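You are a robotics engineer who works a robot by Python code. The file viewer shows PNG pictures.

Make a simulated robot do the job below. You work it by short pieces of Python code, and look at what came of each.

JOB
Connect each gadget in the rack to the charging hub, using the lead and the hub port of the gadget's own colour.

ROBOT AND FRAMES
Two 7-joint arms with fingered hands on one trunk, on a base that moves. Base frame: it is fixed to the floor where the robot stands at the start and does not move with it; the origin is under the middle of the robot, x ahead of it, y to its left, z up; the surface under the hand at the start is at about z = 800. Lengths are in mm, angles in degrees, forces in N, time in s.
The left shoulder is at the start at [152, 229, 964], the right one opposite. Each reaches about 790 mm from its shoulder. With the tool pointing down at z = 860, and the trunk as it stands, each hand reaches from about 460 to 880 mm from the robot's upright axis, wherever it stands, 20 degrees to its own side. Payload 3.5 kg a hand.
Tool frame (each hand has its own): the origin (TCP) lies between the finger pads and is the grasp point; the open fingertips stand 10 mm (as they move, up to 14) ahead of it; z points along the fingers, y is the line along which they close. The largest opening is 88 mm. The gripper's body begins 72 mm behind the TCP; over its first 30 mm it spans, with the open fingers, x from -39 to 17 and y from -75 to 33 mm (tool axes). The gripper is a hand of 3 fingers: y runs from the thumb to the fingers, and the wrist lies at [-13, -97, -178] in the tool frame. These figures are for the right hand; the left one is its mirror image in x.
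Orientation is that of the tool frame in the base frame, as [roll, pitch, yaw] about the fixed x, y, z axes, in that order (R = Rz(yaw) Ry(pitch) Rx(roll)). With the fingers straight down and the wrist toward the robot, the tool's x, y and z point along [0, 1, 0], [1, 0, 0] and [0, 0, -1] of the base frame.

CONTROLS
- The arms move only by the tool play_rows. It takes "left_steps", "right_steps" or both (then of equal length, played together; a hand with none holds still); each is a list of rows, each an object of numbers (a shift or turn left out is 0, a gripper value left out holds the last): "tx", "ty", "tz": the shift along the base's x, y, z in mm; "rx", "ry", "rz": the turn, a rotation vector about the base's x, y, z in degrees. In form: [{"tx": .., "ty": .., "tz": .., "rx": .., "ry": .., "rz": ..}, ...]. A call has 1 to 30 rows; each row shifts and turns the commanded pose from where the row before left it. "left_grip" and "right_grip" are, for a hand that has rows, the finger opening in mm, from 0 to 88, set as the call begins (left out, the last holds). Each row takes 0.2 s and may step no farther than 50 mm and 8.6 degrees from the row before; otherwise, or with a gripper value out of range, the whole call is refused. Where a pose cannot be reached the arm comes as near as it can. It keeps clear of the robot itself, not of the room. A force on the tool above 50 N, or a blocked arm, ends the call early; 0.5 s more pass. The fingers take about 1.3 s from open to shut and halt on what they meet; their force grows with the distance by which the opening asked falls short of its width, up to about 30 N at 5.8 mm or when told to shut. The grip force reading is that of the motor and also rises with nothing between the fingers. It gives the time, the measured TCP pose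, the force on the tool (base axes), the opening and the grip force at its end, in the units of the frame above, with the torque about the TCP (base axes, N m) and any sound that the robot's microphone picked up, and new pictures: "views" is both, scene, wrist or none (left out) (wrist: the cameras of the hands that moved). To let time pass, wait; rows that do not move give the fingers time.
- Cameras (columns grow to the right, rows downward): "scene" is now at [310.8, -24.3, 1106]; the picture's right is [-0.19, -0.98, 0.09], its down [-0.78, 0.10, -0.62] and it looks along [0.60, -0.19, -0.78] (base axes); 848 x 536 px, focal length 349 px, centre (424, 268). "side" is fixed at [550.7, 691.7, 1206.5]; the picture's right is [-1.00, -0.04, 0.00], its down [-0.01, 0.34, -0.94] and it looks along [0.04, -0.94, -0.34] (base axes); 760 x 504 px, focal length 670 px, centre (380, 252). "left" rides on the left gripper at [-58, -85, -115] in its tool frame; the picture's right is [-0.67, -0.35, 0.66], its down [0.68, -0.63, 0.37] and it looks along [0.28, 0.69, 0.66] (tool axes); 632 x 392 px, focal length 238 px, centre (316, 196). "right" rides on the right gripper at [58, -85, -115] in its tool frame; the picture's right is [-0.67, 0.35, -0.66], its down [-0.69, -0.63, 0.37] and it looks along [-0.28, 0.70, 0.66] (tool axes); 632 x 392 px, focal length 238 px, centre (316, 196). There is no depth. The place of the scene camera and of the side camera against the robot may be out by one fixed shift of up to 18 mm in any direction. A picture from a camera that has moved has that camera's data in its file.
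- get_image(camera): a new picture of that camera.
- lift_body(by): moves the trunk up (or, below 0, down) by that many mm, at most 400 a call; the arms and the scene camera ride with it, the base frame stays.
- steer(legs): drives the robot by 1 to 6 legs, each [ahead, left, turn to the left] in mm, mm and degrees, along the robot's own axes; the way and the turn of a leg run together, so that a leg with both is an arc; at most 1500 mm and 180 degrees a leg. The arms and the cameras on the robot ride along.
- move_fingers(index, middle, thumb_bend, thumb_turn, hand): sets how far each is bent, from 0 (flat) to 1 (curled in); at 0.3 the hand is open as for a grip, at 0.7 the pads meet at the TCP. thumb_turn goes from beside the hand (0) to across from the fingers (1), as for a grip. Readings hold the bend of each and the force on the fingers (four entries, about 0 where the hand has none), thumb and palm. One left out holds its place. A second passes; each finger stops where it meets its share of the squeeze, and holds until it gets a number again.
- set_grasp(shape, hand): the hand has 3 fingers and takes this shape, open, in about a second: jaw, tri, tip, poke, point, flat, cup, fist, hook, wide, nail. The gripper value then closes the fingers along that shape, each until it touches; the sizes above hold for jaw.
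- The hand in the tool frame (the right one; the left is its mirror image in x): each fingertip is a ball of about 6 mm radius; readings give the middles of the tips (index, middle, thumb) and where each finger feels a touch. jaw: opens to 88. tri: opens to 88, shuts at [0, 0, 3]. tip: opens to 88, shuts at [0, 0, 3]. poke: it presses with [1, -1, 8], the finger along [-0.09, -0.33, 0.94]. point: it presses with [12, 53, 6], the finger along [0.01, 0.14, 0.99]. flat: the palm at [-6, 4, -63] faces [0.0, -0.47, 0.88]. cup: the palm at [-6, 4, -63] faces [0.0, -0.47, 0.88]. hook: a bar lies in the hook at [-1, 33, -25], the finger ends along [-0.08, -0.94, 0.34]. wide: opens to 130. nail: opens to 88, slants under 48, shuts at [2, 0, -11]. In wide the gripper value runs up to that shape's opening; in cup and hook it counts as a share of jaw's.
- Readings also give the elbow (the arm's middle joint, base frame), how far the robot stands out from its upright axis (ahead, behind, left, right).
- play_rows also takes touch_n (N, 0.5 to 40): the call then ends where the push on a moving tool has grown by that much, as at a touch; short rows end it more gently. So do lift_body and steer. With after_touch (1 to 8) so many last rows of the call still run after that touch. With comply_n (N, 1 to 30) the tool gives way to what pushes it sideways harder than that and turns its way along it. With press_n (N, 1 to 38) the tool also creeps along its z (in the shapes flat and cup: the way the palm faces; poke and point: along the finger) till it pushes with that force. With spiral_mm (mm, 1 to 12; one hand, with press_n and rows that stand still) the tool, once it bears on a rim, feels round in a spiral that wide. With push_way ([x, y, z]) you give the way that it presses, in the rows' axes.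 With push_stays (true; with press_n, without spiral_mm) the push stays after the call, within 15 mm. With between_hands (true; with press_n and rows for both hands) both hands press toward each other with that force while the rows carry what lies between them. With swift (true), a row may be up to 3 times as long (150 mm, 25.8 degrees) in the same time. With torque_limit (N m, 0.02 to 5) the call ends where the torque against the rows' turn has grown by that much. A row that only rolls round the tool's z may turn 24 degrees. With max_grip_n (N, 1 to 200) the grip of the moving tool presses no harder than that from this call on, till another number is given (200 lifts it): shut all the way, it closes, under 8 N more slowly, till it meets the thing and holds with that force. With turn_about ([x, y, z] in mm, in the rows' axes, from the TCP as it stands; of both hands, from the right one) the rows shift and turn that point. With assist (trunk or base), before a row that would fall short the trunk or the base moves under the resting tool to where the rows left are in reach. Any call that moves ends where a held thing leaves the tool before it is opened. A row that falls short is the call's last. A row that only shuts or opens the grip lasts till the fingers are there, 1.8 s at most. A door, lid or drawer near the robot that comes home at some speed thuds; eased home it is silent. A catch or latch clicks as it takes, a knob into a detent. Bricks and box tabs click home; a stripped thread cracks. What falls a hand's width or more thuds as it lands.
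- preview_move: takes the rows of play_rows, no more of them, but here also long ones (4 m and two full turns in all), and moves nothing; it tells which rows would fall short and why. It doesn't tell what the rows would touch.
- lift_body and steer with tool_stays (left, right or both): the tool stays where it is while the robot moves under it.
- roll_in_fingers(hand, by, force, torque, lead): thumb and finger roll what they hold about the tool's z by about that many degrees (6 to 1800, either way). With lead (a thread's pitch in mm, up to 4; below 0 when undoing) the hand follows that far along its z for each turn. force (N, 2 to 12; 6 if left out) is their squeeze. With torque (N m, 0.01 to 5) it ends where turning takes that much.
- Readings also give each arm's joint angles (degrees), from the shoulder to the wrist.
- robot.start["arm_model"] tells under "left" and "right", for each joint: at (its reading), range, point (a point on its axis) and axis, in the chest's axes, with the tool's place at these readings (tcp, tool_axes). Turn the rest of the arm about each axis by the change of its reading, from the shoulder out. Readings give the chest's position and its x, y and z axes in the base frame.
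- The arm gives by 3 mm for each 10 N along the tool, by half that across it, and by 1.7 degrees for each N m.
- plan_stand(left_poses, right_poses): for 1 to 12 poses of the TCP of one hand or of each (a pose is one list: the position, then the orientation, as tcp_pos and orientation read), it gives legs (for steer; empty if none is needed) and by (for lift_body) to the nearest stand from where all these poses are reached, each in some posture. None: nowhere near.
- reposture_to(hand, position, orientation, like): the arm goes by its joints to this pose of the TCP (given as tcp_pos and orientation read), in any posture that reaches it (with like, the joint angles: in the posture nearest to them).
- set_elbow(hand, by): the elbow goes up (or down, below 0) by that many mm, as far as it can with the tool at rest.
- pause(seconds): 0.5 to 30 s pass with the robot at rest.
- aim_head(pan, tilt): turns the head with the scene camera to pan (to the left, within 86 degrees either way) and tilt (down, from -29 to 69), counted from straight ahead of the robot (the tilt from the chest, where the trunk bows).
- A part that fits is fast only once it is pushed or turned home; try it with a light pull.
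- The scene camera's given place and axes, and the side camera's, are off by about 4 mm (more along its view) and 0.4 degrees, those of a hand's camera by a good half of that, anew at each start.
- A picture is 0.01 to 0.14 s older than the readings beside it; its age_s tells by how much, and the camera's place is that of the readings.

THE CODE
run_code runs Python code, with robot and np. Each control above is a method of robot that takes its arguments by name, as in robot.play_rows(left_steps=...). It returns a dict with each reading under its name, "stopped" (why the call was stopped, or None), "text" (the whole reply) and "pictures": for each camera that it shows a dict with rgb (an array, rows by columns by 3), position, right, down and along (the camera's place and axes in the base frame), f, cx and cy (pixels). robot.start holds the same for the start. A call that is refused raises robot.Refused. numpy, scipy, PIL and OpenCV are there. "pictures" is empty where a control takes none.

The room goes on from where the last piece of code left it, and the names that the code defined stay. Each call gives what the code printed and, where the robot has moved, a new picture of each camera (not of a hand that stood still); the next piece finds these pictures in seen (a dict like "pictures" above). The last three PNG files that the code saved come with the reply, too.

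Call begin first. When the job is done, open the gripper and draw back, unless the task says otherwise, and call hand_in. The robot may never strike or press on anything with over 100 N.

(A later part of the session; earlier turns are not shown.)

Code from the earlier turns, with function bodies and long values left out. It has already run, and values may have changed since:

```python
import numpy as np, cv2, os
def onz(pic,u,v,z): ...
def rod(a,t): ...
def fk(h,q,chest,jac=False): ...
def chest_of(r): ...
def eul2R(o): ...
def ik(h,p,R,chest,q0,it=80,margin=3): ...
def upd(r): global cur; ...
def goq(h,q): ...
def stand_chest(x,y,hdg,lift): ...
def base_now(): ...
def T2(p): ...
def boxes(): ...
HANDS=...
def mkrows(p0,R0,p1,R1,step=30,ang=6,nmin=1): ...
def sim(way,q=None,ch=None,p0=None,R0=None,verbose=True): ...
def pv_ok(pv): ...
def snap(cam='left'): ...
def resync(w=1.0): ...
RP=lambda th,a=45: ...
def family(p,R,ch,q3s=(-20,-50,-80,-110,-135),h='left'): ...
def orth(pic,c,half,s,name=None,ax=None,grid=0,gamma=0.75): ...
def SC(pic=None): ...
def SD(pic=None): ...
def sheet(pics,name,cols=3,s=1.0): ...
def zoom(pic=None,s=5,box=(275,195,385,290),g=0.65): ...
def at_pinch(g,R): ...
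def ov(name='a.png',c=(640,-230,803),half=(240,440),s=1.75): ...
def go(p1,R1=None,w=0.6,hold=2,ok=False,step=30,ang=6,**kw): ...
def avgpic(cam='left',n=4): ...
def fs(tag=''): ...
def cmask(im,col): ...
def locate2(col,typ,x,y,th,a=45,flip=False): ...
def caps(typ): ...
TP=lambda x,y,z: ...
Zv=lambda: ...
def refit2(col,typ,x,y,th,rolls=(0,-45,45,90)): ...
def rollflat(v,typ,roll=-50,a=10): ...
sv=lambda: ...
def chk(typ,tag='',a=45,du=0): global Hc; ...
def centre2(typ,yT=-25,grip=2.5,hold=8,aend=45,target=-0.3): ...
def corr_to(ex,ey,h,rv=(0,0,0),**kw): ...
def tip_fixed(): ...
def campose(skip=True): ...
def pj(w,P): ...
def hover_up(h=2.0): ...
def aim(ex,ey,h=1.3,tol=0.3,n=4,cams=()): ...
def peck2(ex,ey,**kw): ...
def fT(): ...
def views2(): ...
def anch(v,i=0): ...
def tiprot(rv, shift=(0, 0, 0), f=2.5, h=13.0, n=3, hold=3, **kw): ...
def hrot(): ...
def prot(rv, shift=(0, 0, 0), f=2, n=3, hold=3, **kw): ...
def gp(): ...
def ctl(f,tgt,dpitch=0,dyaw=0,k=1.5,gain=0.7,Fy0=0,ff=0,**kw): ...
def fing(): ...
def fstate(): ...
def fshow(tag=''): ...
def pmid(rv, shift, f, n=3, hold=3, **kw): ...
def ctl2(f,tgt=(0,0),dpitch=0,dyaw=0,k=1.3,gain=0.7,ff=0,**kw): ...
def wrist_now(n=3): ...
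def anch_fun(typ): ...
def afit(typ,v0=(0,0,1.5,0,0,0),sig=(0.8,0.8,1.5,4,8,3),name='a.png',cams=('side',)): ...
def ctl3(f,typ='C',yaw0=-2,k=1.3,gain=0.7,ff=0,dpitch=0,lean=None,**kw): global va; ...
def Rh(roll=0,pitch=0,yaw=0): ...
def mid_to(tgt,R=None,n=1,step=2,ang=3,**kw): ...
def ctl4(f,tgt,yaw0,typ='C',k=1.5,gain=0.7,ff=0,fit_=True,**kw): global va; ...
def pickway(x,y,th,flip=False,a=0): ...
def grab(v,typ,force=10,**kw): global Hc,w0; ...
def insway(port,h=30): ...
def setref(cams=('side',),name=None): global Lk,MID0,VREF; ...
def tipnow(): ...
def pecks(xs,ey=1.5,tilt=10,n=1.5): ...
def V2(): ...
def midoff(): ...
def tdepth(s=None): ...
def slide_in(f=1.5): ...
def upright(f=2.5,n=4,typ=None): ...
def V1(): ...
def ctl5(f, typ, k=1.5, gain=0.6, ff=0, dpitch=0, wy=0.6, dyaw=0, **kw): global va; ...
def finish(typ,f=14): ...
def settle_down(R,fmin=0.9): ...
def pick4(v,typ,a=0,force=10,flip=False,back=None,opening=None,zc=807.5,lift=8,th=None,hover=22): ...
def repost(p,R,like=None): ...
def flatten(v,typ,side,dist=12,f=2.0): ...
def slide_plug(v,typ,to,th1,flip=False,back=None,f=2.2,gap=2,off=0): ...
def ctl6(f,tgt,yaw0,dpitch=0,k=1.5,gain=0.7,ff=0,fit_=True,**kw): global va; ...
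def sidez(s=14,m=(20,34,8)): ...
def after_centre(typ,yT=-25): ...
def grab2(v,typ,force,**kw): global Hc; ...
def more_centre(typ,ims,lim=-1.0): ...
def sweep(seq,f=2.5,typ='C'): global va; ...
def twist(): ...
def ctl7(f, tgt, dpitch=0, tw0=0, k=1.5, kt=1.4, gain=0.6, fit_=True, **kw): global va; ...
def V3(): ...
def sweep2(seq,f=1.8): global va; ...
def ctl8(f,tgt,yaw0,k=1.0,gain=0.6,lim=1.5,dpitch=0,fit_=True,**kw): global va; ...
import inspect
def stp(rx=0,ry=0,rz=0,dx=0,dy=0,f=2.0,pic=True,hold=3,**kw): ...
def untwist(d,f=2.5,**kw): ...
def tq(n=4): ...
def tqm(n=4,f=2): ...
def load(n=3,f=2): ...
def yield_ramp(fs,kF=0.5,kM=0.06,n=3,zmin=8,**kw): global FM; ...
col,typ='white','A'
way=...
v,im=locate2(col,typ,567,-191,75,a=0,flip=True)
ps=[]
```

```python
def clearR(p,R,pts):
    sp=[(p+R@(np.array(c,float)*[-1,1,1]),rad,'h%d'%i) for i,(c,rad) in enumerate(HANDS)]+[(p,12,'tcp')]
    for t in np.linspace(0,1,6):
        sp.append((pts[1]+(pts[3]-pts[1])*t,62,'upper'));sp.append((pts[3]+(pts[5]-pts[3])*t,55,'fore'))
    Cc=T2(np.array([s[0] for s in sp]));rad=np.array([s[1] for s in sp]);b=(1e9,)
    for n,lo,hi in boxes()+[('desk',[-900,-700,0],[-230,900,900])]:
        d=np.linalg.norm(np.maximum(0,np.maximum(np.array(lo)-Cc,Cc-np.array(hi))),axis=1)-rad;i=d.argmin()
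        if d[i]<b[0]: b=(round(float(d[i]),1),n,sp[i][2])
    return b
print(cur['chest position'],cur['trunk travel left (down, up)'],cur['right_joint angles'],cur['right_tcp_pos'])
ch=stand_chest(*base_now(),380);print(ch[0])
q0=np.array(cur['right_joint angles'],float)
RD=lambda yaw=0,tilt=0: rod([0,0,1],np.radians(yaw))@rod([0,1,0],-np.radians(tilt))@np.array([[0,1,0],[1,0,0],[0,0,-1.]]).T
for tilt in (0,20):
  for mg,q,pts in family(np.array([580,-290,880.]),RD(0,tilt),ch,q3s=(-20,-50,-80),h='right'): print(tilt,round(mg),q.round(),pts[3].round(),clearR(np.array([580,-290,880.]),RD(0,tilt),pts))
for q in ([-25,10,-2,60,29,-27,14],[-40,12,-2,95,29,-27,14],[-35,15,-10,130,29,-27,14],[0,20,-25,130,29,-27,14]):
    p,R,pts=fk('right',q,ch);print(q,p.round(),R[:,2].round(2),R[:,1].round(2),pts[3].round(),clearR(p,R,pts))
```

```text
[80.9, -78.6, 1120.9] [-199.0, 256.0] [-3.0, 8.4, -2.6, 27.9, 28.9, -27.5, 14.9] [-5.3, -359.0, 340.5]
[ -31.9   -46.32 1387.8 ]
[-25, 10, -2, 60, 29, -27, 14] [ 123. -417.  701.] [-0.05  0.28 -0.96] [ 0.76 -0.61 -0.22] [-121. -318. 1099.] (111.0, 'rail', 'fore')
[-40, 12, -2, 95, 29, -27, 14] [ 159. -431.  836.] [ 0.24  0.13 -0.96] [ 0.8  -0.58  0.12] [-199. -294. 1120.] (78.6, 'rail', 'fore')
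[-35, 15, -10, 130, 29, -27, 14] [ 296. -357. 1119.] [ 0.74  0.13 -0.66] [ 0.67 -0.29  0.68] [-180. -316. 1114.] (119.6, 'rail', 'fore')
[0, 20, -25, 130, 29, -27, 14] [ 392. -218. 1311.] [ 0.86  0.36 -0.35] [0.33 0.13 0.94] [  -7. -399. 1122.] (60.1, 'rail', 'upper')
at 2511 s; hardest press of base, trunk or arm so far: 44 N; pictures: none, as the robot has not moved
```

```python
k=848/780.
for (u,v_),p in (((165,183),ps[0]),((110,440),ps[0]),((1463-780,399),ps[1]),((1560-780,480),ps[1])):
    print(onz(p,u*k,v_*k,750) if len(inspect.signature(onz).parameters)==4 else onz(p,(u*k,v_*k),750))
ch=chest_of(cur)
for dz,pit in ((0,None),(200,2)):
    c2=ch if pit is None else (ch[0]+[-45,13,dz],rod([0,0,1],np.radians(-16.3))@rod([0,1,0],np.radians(pit)))
    print('dz',dz)
    for q in ([-25,10,-2,60,29,-27,14],[-45,12,-2,95,29,-27,14],[-45,12,-2,115,29,-27,14],[-40,15,-10,135,29,-27,14],[0,20,-25,135,29,-27,14]):
        p,R,pts=fk('right',q,c2);print(q,p.round(),R[:,2].round(2),R[:,1].round(2),pts[3].round(),clearR(p,R,pts))
for tilt in (0,25):
  for yaw in (0,20):
    for qi in ([50,40,-50,110,0,-60,0],[60,40,-50,110,100,-60,0],[60,40,-50,110,-100,-60,0],[70,60,-70,110,100,-60,0],[60,40,-50,110,0,60,0]):
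        g=np.array([580,-290,860.]);q,e,pts=ik('right',g,RD(yaw,tilt),ch,qi,it=150)
        if e<1: print(tilt,yaw,q.round(),pts[3].round(),clearR(g,RD(yaw,tilt),pts))
```

```text
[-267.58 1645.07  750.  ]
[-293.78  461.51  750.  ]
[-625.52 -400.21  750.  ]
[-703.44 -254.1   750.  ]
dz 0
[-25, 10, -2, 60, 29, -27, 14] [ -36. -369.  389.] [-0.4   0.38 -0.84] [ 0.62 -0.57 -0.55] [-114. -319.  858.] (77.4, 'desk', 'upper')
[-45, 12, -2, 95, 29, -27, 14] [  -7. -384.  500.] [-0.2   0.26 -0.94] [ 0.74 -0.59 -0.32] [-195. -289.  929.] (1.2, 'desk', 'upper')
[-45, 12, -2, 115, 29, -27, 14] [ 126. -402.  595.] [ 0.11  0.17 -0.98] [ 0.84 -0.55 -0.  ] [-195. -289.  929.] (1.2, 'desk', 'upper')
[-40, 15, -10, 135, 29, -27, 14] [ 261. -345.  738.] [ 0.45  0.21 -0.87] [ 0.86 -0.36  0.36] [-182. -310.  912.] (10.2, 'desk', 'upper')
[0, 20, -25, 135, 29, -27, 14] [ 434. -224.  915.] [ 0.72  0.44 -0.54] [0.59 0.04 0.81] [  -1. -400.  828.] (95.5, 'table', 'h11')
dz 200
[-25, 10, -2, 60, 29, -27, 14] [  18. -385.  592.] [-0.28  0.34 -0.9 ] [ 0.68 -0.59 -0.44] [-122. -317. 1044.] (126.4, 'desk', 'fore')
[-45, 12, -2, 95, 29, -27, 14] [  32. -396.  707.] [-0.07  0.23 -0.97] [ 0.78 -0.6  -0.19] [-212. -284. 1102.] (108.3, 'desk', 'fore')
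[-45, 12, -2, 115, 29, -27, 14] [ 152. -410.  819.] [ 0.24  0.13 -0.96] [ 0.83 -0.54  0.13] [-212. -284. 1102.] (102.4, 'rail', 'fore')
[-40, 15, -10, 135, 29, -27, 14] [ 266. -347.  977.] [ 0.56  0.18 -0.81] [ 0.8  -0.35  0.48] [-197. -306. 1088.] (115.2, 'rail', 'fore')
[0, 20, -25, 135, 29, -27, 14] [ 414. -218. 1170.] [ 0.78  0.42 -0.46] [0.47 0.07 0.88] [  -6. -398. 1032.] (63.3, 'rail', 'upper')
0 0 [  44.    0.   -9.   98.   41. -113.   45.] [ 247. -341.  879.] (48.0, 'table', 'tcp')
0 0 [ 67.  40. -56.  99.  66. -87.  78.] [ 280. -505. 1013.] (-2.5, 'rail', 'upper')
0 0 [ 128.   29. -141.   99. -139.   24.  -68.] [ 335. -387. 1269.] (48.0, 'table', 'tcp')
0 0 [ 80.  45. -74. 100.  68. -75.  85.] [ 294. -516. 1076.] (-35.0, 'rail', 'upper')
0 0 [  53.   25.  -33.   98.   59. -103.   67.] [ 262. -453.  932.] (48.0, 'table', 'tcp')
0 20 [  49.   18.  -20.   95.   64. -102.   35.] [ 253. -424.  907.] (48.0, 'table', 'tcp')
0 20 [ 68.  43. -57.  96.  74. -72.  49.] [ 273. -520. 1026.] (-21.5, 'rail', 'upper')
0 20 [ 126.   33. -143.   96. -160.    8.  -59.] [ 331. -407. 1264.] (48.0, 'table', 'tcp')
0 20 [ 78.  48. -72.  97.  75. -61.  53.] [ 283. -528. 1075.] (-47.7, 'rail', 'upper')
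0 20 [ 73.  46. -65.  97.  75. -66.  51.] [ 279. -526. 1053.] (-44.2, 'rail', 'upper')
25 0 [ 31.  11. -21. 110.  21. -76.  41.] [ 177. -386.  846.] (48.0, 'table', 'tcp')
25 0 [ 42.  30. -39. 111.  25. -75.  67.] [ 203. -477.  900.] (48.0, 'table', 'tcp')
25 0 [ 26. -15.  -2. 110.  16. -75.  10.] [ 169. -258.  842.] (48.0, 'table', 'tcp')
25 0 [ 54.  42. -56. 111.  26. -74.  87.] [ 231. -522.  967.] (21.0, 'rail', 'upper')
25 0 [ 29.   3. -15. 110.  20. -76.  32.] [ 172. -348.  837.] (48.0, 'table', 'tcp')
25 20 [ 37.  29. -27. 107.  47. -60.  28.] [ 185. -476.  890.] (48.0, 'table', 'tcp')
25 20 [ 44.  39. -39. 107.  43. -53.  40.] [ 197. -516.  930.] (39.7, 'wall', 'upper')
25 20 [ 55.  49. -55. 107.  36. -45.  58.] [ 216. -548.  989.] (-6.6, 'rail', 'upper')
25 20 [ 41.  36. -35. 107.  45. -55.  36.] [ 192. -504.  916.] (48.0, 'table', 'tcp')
at 2511 s; hardest press of base, trunk or arm so far: 44 N; pictures: none, as the robot has not moved
```

```python
ch=chest_of(cur)
g=np.array([500,-300,930.]);qe,e,pts=ik('right',g,RD(0,0),ch,[50,22,-28,105,55,-103,62],it=150);print(qe.round(),e,pts[3].round())
RPATH=[np.array(cur['right_joint angles'],float)]+[np.array(q,float) for q in ([-25,14,-2,65,29,-27,14],[-38,16,-2,105,29,-35,14],[-35,20,-5,136,29,-40,14],[-10,22,-12,140,32,-45,25],[15,22,-18,135,38,-70,40])]+[qe]
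def boxesR(): return boxes()
for a,b in zip(RPATH,RPATH[1:]):
    w_=min(clearR(*fk('right',a+(b-a)*t,ch)) if clearR(*fk('right',a+(b-a)*t,ch))[1]!='desk' else (999,) for t in np.linspace(0,1,9))
    p,R,pts=fk('right',b,ch);print(b.round(),p.round(),R[:,2].round(2),pts[3].round(),w_)
```

```text
[  48.   24.  -22.  121.   78. -136.   84.] 0.001166639968439681 [ 243. -453.  915.]
[-25.  14.  -2.  65.  29. -27.  14.] [ -12. -418.  404.] [-0.36  0.29 -0.88] [-120. -339.  862.] (137.5, 'rail', 'upper')
[-38.  16.  -2. 105.  29. -35.  14.] [ 101. -424.  541.] [-0.11  0.15 -0.98] [-177. -323.  907.] (999,)
[-35.  20.  -5. 136.  29. -40.  14.] [ 260. -392.  731.] [ 0.31  0.05 -0.95] [-169. -347.  902.] (999,)
[-10.  22. -12. 140.  32. -45.  25.] [ 397. -323.  859.] [ 0.59  0.25 -0.76] [ -56. -400.  842.] (30.0, 'table', 'tcp')
[ 15.  22. -18. 135.  38. -70.  40.] [ 470. -279.  900.] [ 0.49  0.27 -0.83] [  79. -431.  835.] (48.0, 'table', 'tcp')
[  48.   24.  -22.  121.   78. -136.   84.] [ 500. -300.  930.] [ 0.  0. -1.] [ 243. -453.  915.] (79.8, 'table', 'tcp')
at 2511 s; hardest press of base, trunk or arm so far: 44 N; pictures: none, as the robot has not moved
```

```python
RPATH=RPATH[:4]+[np.array(q,float) for q in ([-18,22,-10,141,30,-32,20],[0,22,-14,140,34,-45,30],[20,22,-18,134,42,-76,45])]+[qe]
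for a,b in zip(RPATH,RPATH[1:]):
    cl=[clearR(*fk('right',a+(b-a)*t,ch)) for t in np.linspace(0,1,9)];print(b.round(),fk('right',b,ch)[0].round(),min([c for c in cl if c[1]!='desk'] or [(999,)]))
for q in RPATH[1:]:
    r=goq('right',q);print(r['stopped'],r['right_tcp_pos'],np.round(r['right_joint angles']),r['right_elbow'],r['chest position'])
    if r['stopped'] or np.abs(np.array(r['right_joint angles'])-q).max()>25: break
fs()
```

```text
[-25.  14.  -2.  65.  29. -27.  14.] [ -12. -418.  404.] (137.5, 'rail', 'upper')
[-38.  16.  -2. 105.  29. -35.  14.] [ 101. -424.  541.] (999,)
[-35.  20.  -5. 136.  29. -40.  14.] [ 260. -392.  731.] (999,)
[-18.  22. -10. 141.  30. -32.  20.] [ 375. -337.  863.] (46.2, 'table', 'tcp')
[  0.  22. -14. 140.  34. -45.  30.] [ 433. -292.  917.] (58.4, 'table', 'tcp')
[ 20.  22. -18. 134.  42. -76.  45.] [ 480. -273.  913.] (99.0, 'table', 'tcp')
[  48.   24.  -22.  121.   78. -136.   84.] [ 500. -300.  930.] (85.8, 'rail', 'upper')
None [-11.7, -418.3, 405.2] [-26.  14.  -2.  66.  28. -28.  14.] [-118.0, -338.5, 865.1] [80.5, -78.6, 1120.9]
None [100.3, -424.3, 541.7] [-38.  17.  -2. 106.  28. -35.  15.] [-177.6, -324.1, 909.8] [80.5, -78.7, 1120.9]
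None [260.7, -391.3, 731.9] [-36.  20.  -5. 137.  28. -40.  14.] [-169.1, -346.7, 901.3] [80.5, -78.6, 1120.9]
None [374.0, -336.8, 863.4] [-18.  22. -10. 142.  29. -32.  21.] [-101.7, -390.3, 857.9] [80.5, -78.6, 1121.4]
None [431.1, -292.9, 917.8] [  0.  22. -14. 141.  33. -46.  32.] [1.2, -416.1, 832.2] [80.9, -78.7, 1121.1]
None [480.0, -273.2, 913.4] [ 30.  43. -32. 135.  34. -67.  69.] [125.4, -529.4, 908.7] [81.1, -77.9, 1120.1]
None [499.3, -299.3, 928.8] [  53.   34.  -30.  122.   80. -127.   89.] [245.9, -495.3, 953.4] [83.0, -78.8, 1120.0]
 t 2520.8 ff 9.6 9.7 gf 9.7 w 10.6 tips [-0.1, 12.3, 4.0] [-1.1, -12.3, 1.7] bend [0.63, 1.0, 0.64, 1.0]
at 2521 s; hardest press of base, trunk or arm so far: 44 N; pictures: scene, right, side
```

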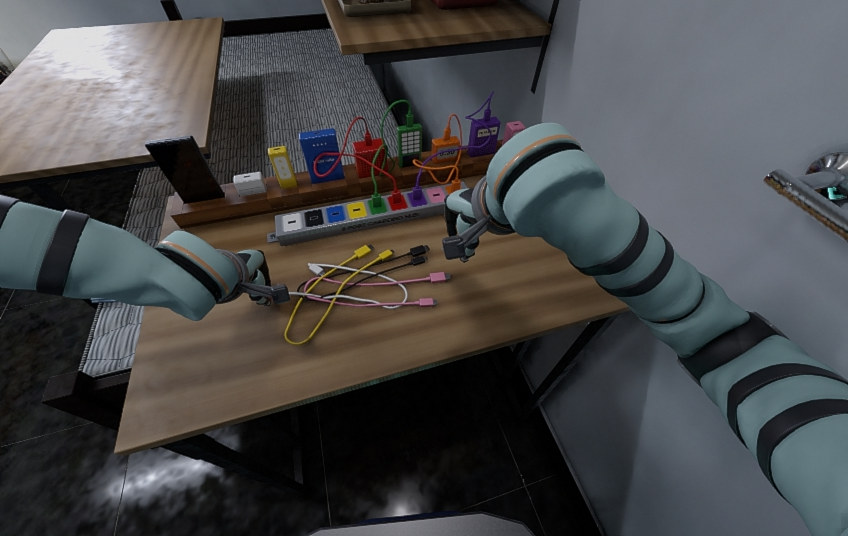

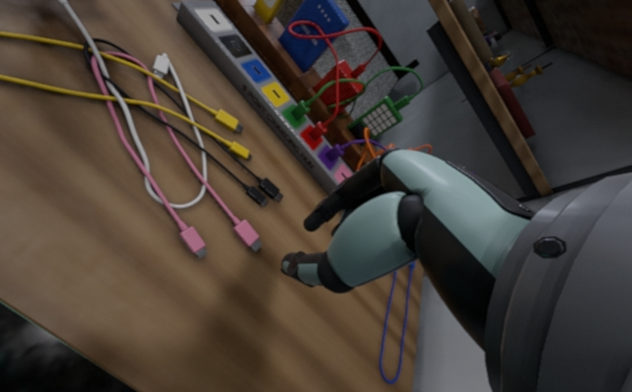

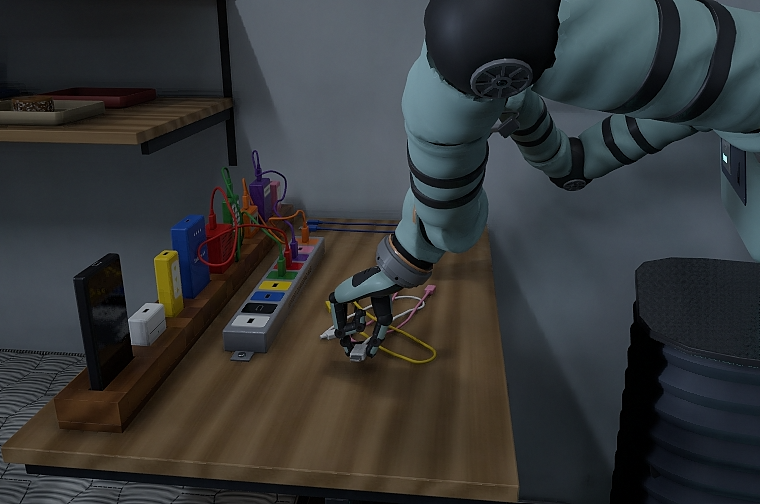

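```python
def rpose(): return np.array(cur['right_tcp_pos'],float),eul2R(cur['right_orientation'])
def rclear():
    p,R,pts=fk('right',cur['right_joint angles'],chest_of(cur));return clearR(*rpose(),pts)
def rgo(p1,R1=None,step=15,ang=5,**kw):
    p0,R0=rpose();R1=R0 if R1 is None else R1
    rows=mkrows(p0,R0,np.array(p1,float),R1,step,ang)
    for i in range(0,len(rows),5):
        if cur['right_elbow'][2]>945: upd(robot.set_elbow(hand='right',by=float(905-cur['right_elbow'][2])))
        rr=rows[i:i+5]+([{'tx':0}]*2 if i+5>=len(rows) else [])
        pv=robot.preview_move(right_steps=rr)
        if not pv_ok(pv): raise RuntimeError(pv['text'][:400])
        r=upd(robot.play_rows(right_steps=rr,views='none',**kw));kw.pop('right_grip',None)
        if r['stopped']: print('STOP',r['stopped']);break
    print('right',cur['right_tcp_pos'],'elbow',cur['right_elbow'],rclear());return cur
upd(robot.set_elbow(hand='right',by=-50));print(cur['right_elbow'],np.round(cur['right_joint angles']))
upd(robot.set_grasp(shape='jaw',hand='right'))
rgo([560,-330,875],RD(0,0),right_grip=58)
wr=avgpic('right',3);print(cur['right_fingertips'])
a=orth(wr,[570,-260,806],(90,100),6,None,grid=20,gamma=0.6)
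sheet([a,zoom(avgpic('left',2),8,(280,195,390,290),0.6)],'a.png',2)
```

```text
[241.6, -433.4, 901.1] [  47.   19.  -19.  122.   77. -142.   83.]
right [560.1, -326.8, 876.8] elbow [238.6, -441.0, 903.0] (64.8, 'table', 'tcp')
[[4.8, 33.1, 3.4], [-8.7, 35.2, 3.2], [-0.4, -35.8, 2.4]]
at 2525 s; hardest press of base, trunk or arm so far: 44 N; pictures: scene, right, side, a.png
```

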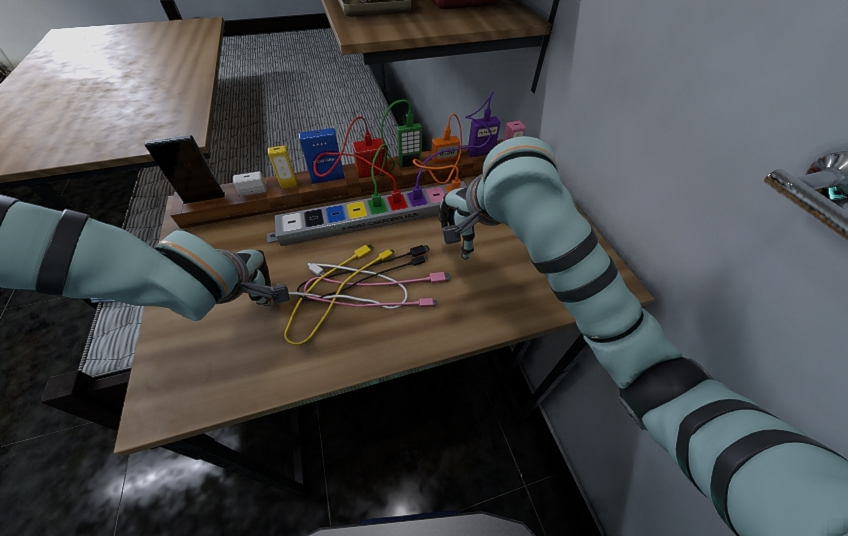

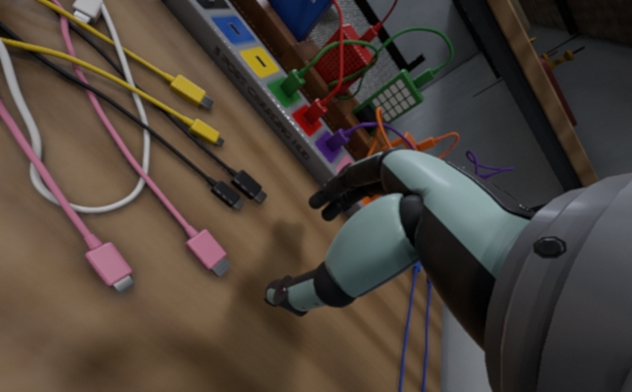

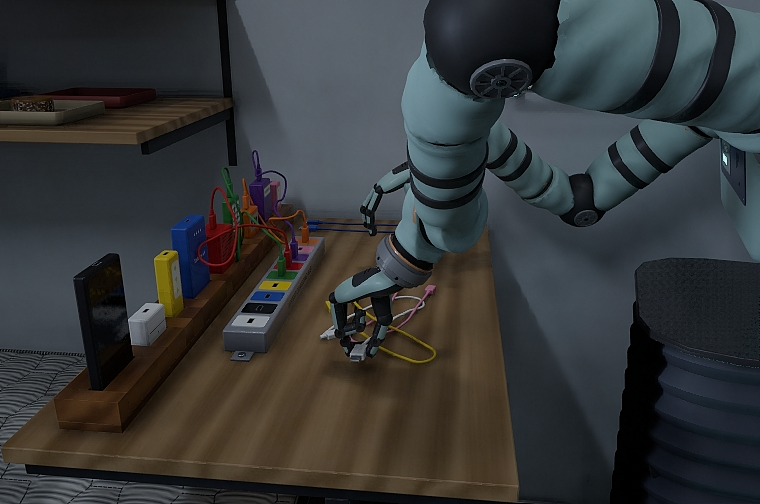

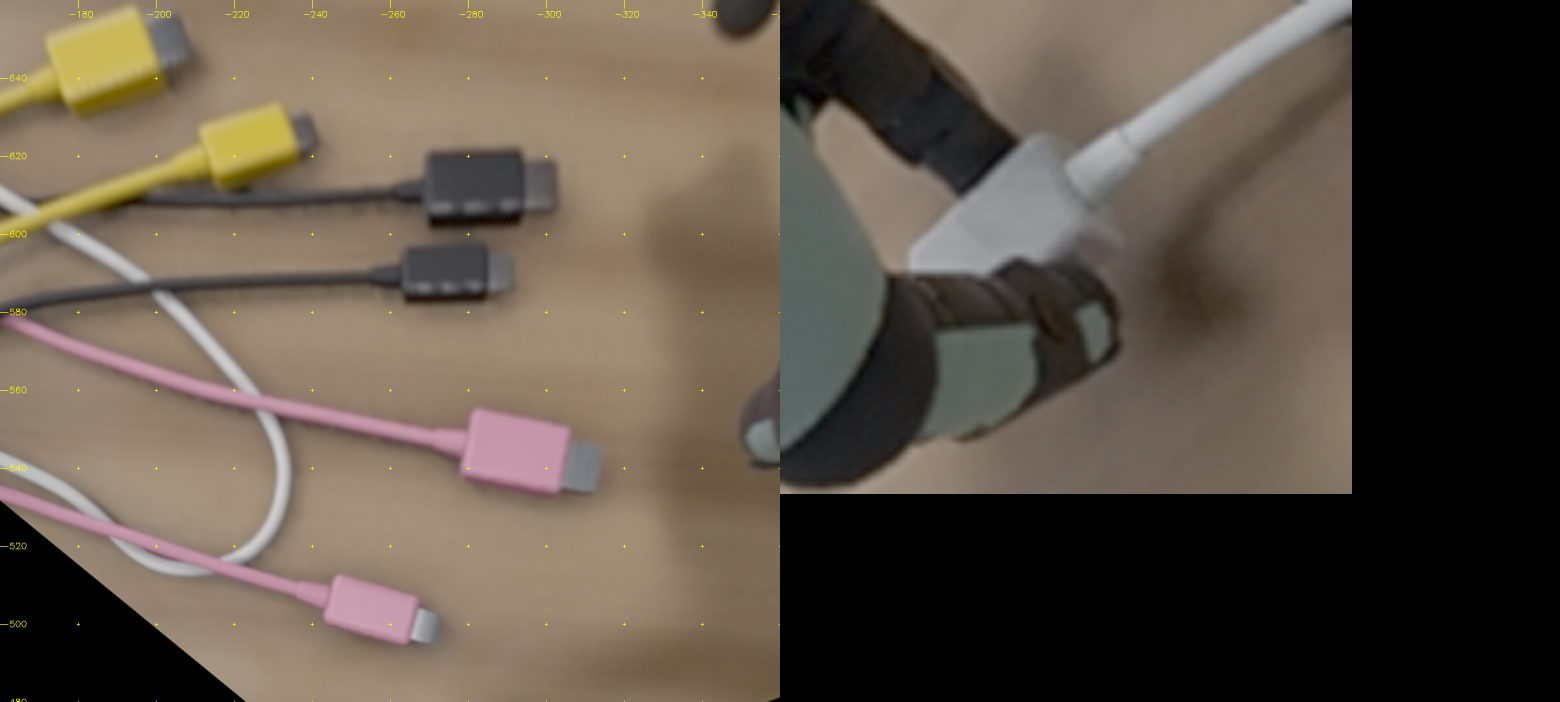

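```python
def rpin(xy,yaw,f=7,ztop=816.5):
    rgo([xy[0],xy[1],ztop+22],RD(yaw,0));rgo([xy[0],xy[1],ztop+6],RD(yaw,0),step=5)
    r=upd(robot.play_rows(right_steps=[{'tz':-0.7}]*16,touch_n=2.5,views='none'));print(r['stopped'],r['right_tcp_pos'])
    r=upd(robot.play_rows(right_steps=[{'tx':0}]*8,press_n=f,push_way=[0,0,-1],push_stays=True,views='wrist'));print(r['right_tcp_pos'],r['right_mean force'],r['right_finger forces'],r['right_fingertips'])
rpin((578.6,-285.4),10)
sheet([zoom(avgpic('right',2),5,(200,130,400,330),0.55)],'a.png',1)
```

```text
right [579.7, -289.1, 839.5] elbow [245.1, -424.6, 897.9] (27.5, 'table', 'tcp')
right [578.7, -284.9, 821.2] elbow [237.3, -423.1, 892.3] (9.2, 'table', 'tcp')
stopped in row 6 (right hand): the force on the tool changed by as much as was asked; the commanded pose now lies on the row's line, as far along as the tool got [577.0, -285.1, 818.9]
[578.6, -282.6, 820.1] [0.13, 0.4, 6.65] [0.1, 5.5, 0.0, 0.0, 2.6, 0.0] [[4.8, 33.1, 3.4], [-10.1, 35.5, 2.9], [0.5, -36.1, 2.7]]
at 2532 s; hardest press of base, trunk or arm so far: 44 N; pictures: scene, right, side, a.png
```

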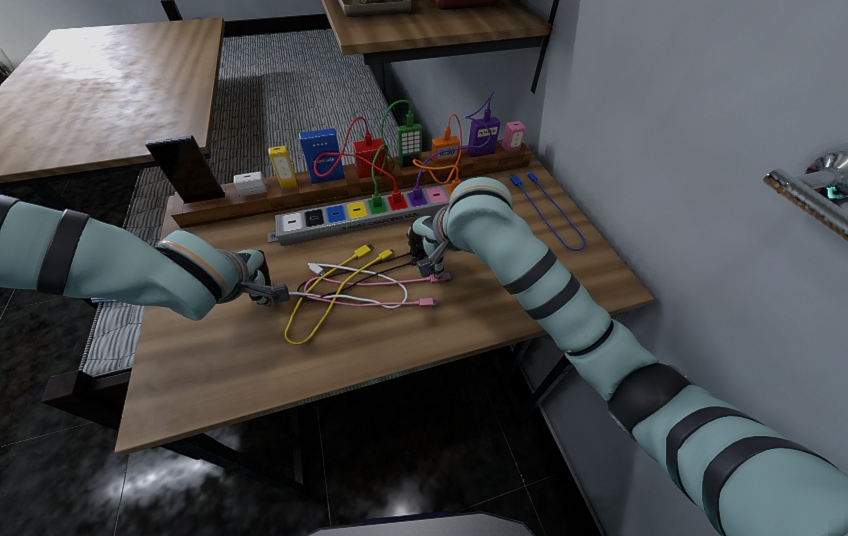

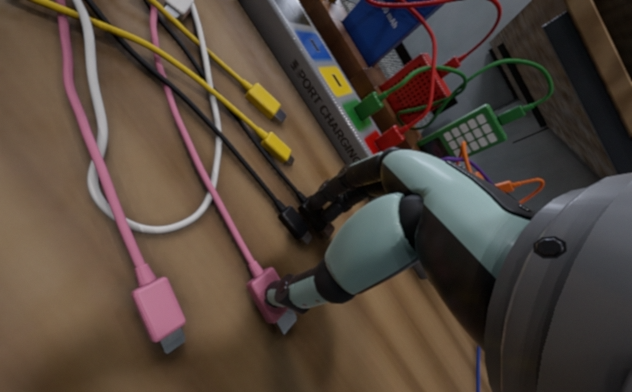

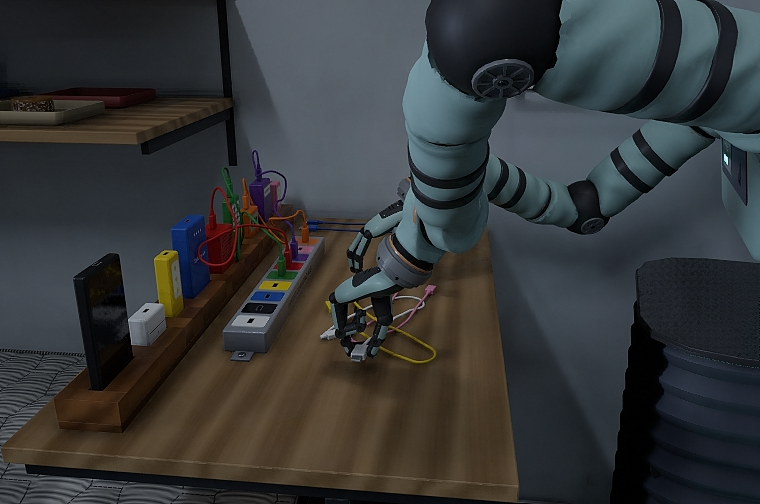

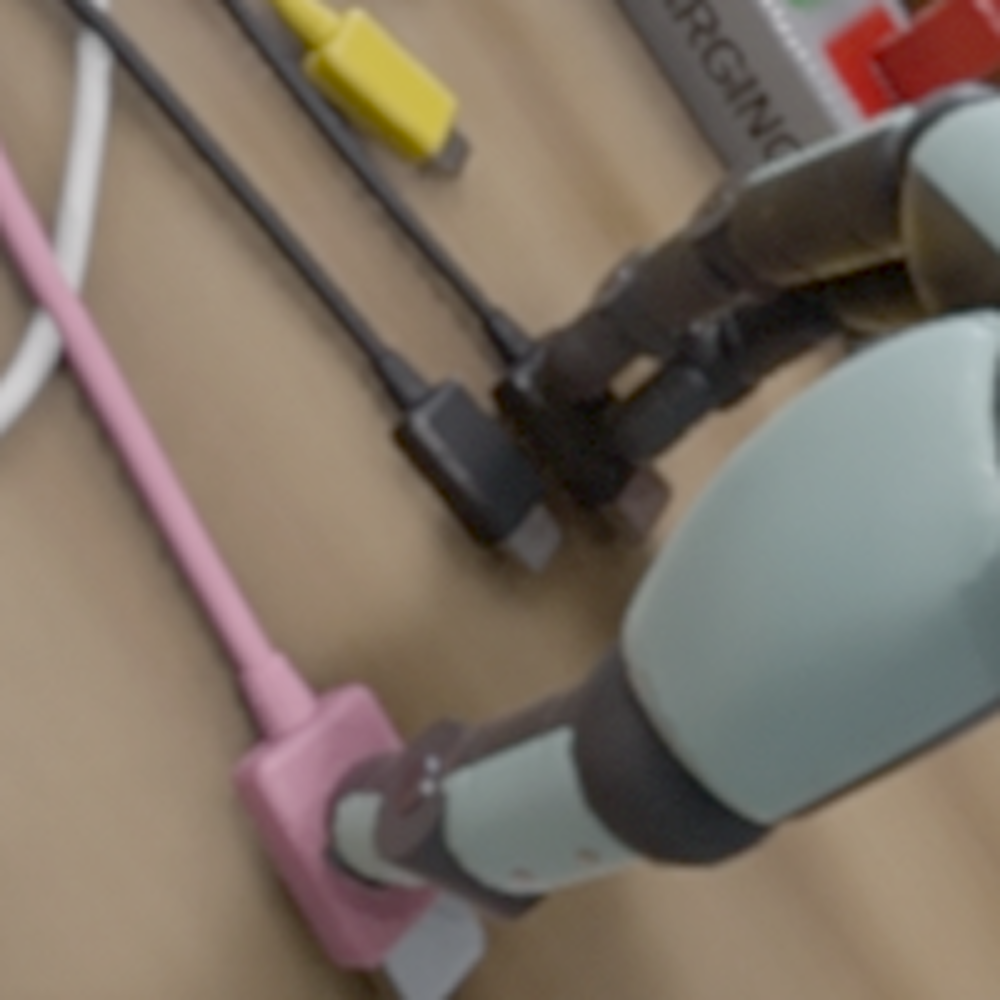

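```python
resync()
sim([at_pinch([600,170,825],RP(262,0)),at_pinch([595,300,850],RP(265,0)),at_pinch([590,420,880],RP(268,0))])
ims=[]
for y in (40,100,160):
    go(*at_pinch([600,y,823],RP(262,0)),step=8);print(y,cur['left_mean force'],cur['right_mean force'],cur['right_finger forces']);fs()
    ims.append(ov(None,c=(590,-90,803),half=(130,270),s=1.45))
    if abs(cur['left_mean force'][1])>2.5 or cur['left_finger forces'][0]<3: break
sheet(ims,'a.png',2)
```

```text
[600. 170. 828.] q [ 104.   94. -130.  122.   39.  -42.  107.] err 0.0 elb [ 382.  364. 1203.] (29.8, 'table', 'h12')
   [595. 300. 853.] q [ 110.  115. -135.  114.   60.  -28.   64.] err 0.1 elb [ 286.  413. 1199.] (29.8, 'table', 'h12')
   [590. 420. 883.] q [ 108.  124. -130.   98.  106.  -28.   11.] err 0.1 elb [ 239.  425. 1193.] (29.8, 'table', 'h12')
40 [-0.26, -0.88, -0.08] [-0.12, -0.44, 6.08] [0.2, 4.2, 0.1, 0.0, 1.2, 0.1]
 t 2534.3 ff 9.5 9.5 gf 10.2 w 10.5 tips [0.0, 11.4, 3.7] [-1.6, -12.9, 2.2] bend [0.64, 1.0, 0.64, 1.0]
100 [-0.3, -0.42, -0.12] [0.02, -0.37, 6.42] [0.0, 2.8, 0.0, 0.0, 5.6, 0.0]
 t 2536.8 ff 9.5 9.4 gf 9.6 w 10.4 tips [0.0, 11.4, 3.7] [-1.6, -12.9, 2.2] bend [0.64, 1.0, 0.64, 1.0]
160 [0.47, -0.24, 0.26] [-0.28, -0.69, 7.14] [0.0, 5.1, 0.0, 0.1, 2.9, 0.0]
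 t 2539.1 ff 9.4 9.3 gf 10.1 w 10.5 tips [0.0, 11.4, 3.7] [1.5, -13.4, 2.6] bend [0.64, 1.0, 0.64, 1.0]
at 2539 s; hardest press of base, trunk or arm so far: 44 N; pictures: scene, left, side, a.png
```

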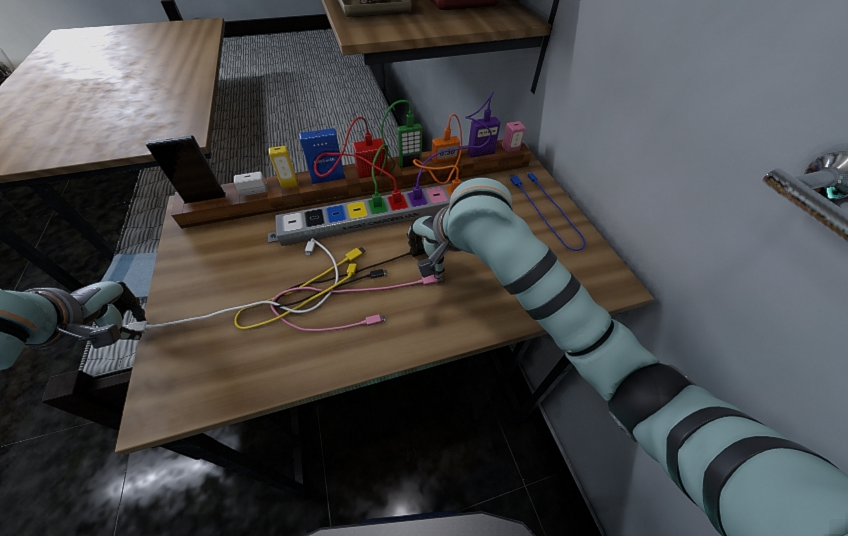

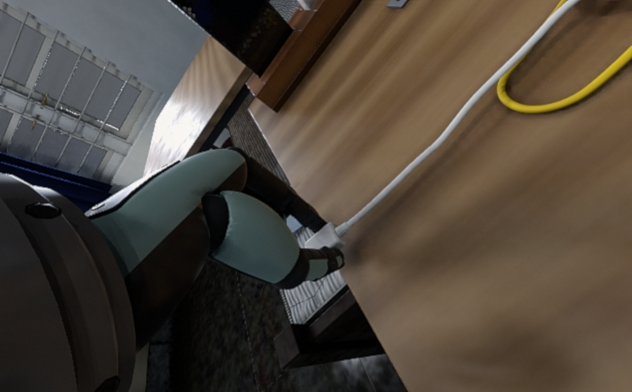

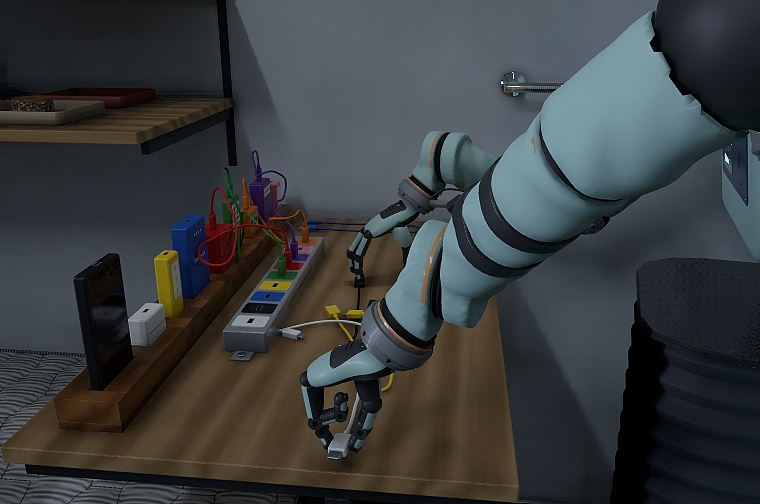

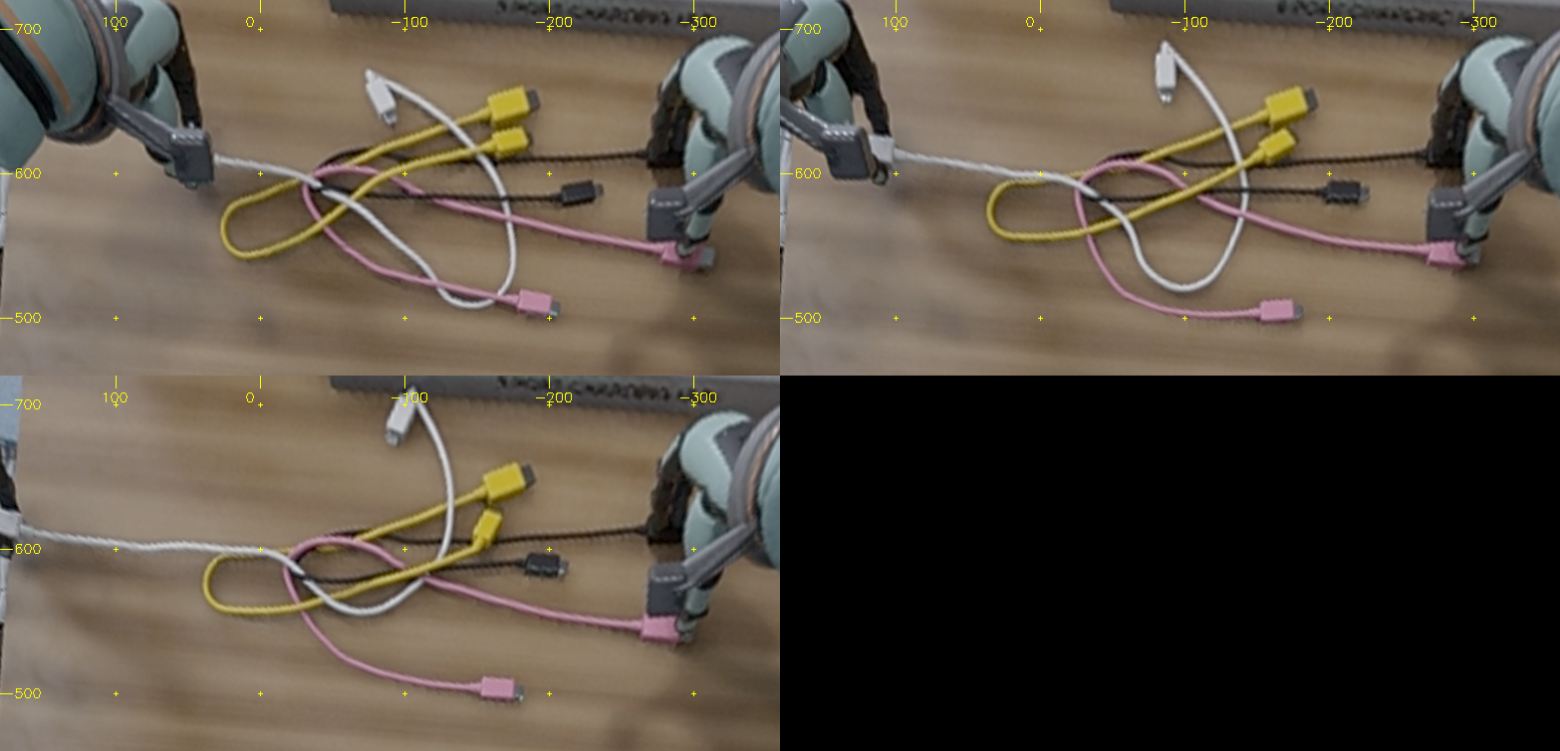

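```python
ims=[]
for y,z in ((220,830),(280,840),(340,850),(400,860)):
    go(*at_pinch([597,y,z],RP(265,0)),step=8);print(y,cur['left_mean force'],cur['right_mean force'],cur['right_finger forces']);fs()
    ims.append(ov(None,c=(590,-50,803),half=(130,270),s=1.45))
    if abs(cur['left_mean force'][1])>2.5 or cur['left_finger forces'][0]<3: break
sheet(ims,'a.png',2)
```

```text
220 [-0.02, -0.1, 0.01] [0.59, 0.29, 7.13] [0.0, 4.3, 0.0, 0.0, 3.3, 0.0]
 t 2542.8 ff 9.4 9.5 gf 9.8 w 10.9 tips [-0.5, 11.3, 3.7] [-1.9, -12.9, 2.1] bend [0.64, 1.0, 0.63, 1.0]
280 [0.24, -0.15, -0.26] [1.12, 0.02, 7.05] [0.1, 5.0, 0.1, 0.0, 0.8, 0.1]
 t 2545.3 ff 9.4 9.4 gf 9.7 w 10.9 tips [-0.5, 11.3, 3.7] [-1.9, -12.9, 2.1] bend [0.64, 1.0, 0.63, 1.0]
340 [-0.07, -0.2, 0.0] [0.65, 0.07, 6.04] [0.8, 5.4, 0.0, 0.1, 0.0, 0.1]
 t 2547.7 ff 9.4 9.3 gf 9.9 w 10.9 tips [-0.5, 11.3, 3.7] [-1.9, -12.9, 2.1] bend [0.64, 1.0, 0.63, 1.0]
400 [-0.22, -0.77, -0.32] [-0.04, 0.65, 7.63] [0.0, 5.4, 0.1, 0.0, 0.0, 0.0]
 t 2550.2 ff 9.4 9.4 gf 10.2 w 10.9 tips [-0.5, 11.3, 3.7] [-1.9, -12.9, 2.1] bend [0.64, 1.0, 0.63, 1.0]
at 2550 s; hardest press of base, trunk or arm so far: 44 N; pictures: scene, left, side, a.png
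```

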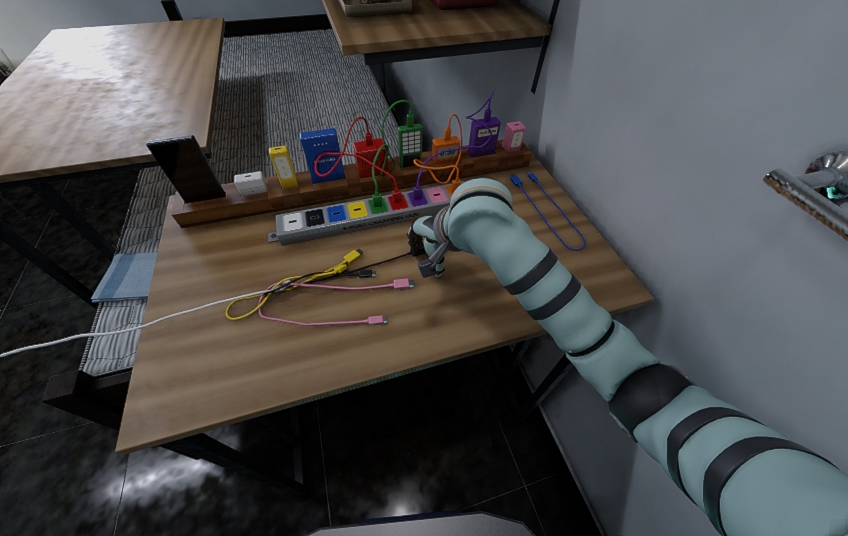

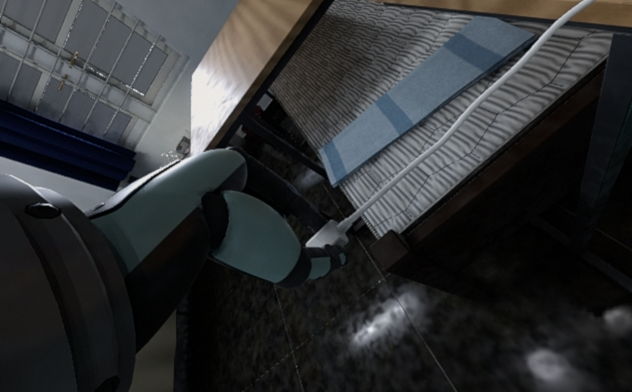

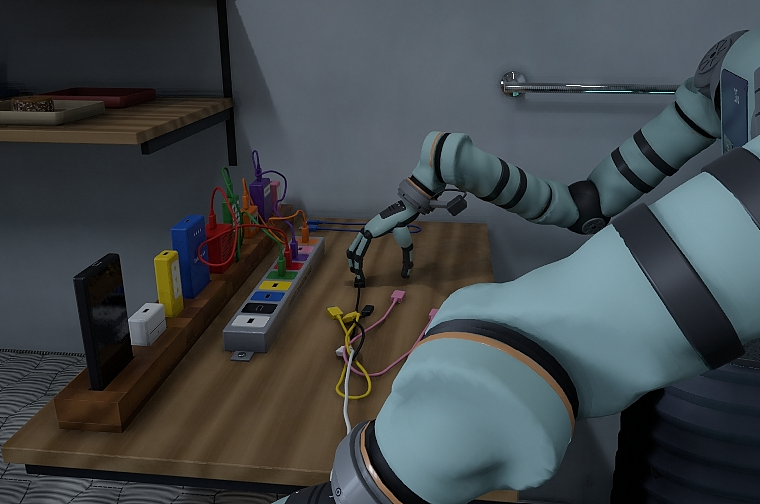

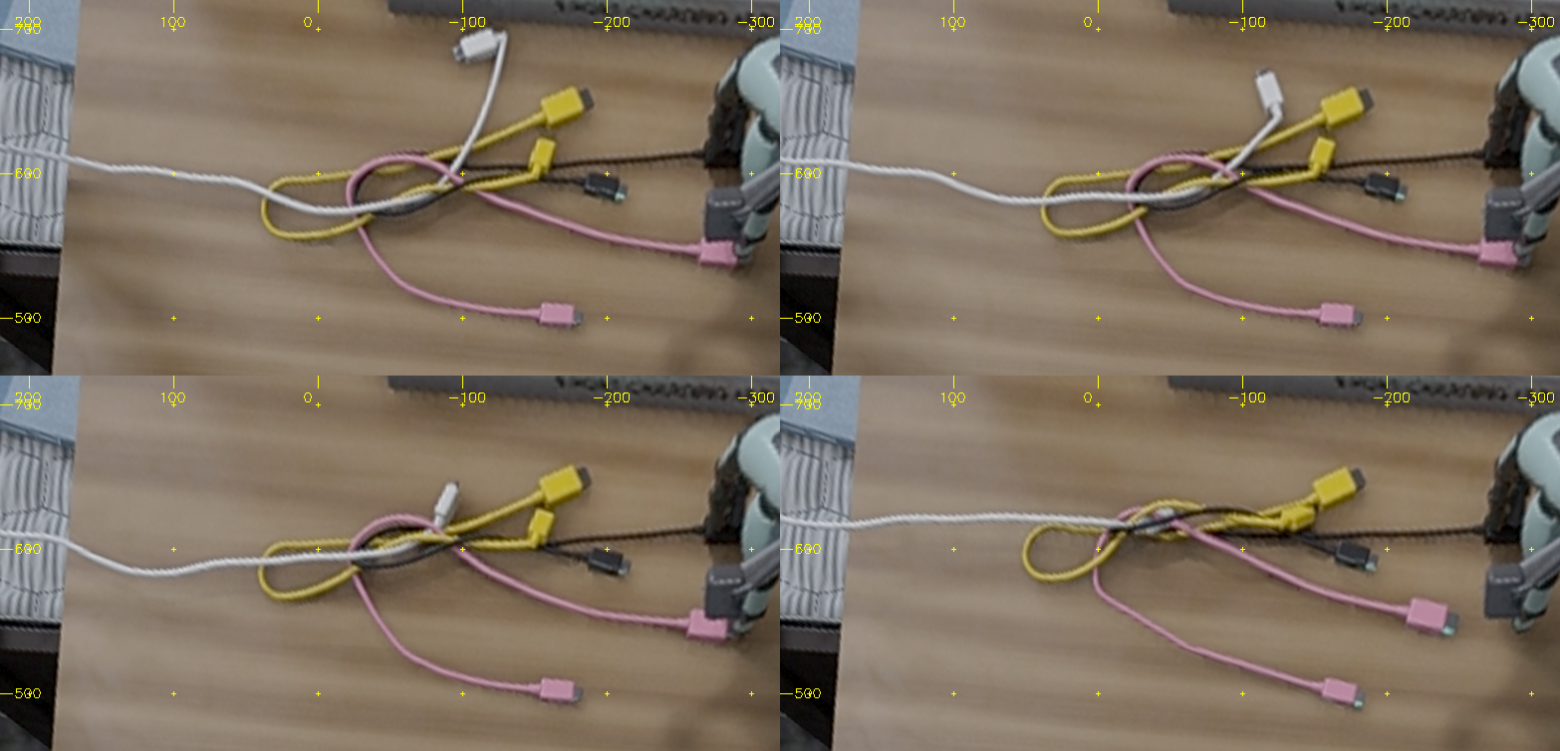

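```python
sc=SC(avgpic('scene',4));sd=SD(avgpic('side',4));wr=avgpic('right',4)
sheet([orth(sc,[600,-70,806],(70,130),6,None,grid=50,gamma=0.6)],'a.png',1)
sheet([zoom(sd,7,(310,290,420,420),0.6),zoom(wr,3,(0,0,300,300),0.6)],'b.png',2)
```

```text
at 2550 s; hardest press of base, trunk or arm so far: 44 N; pictures: a.png, b.png
```

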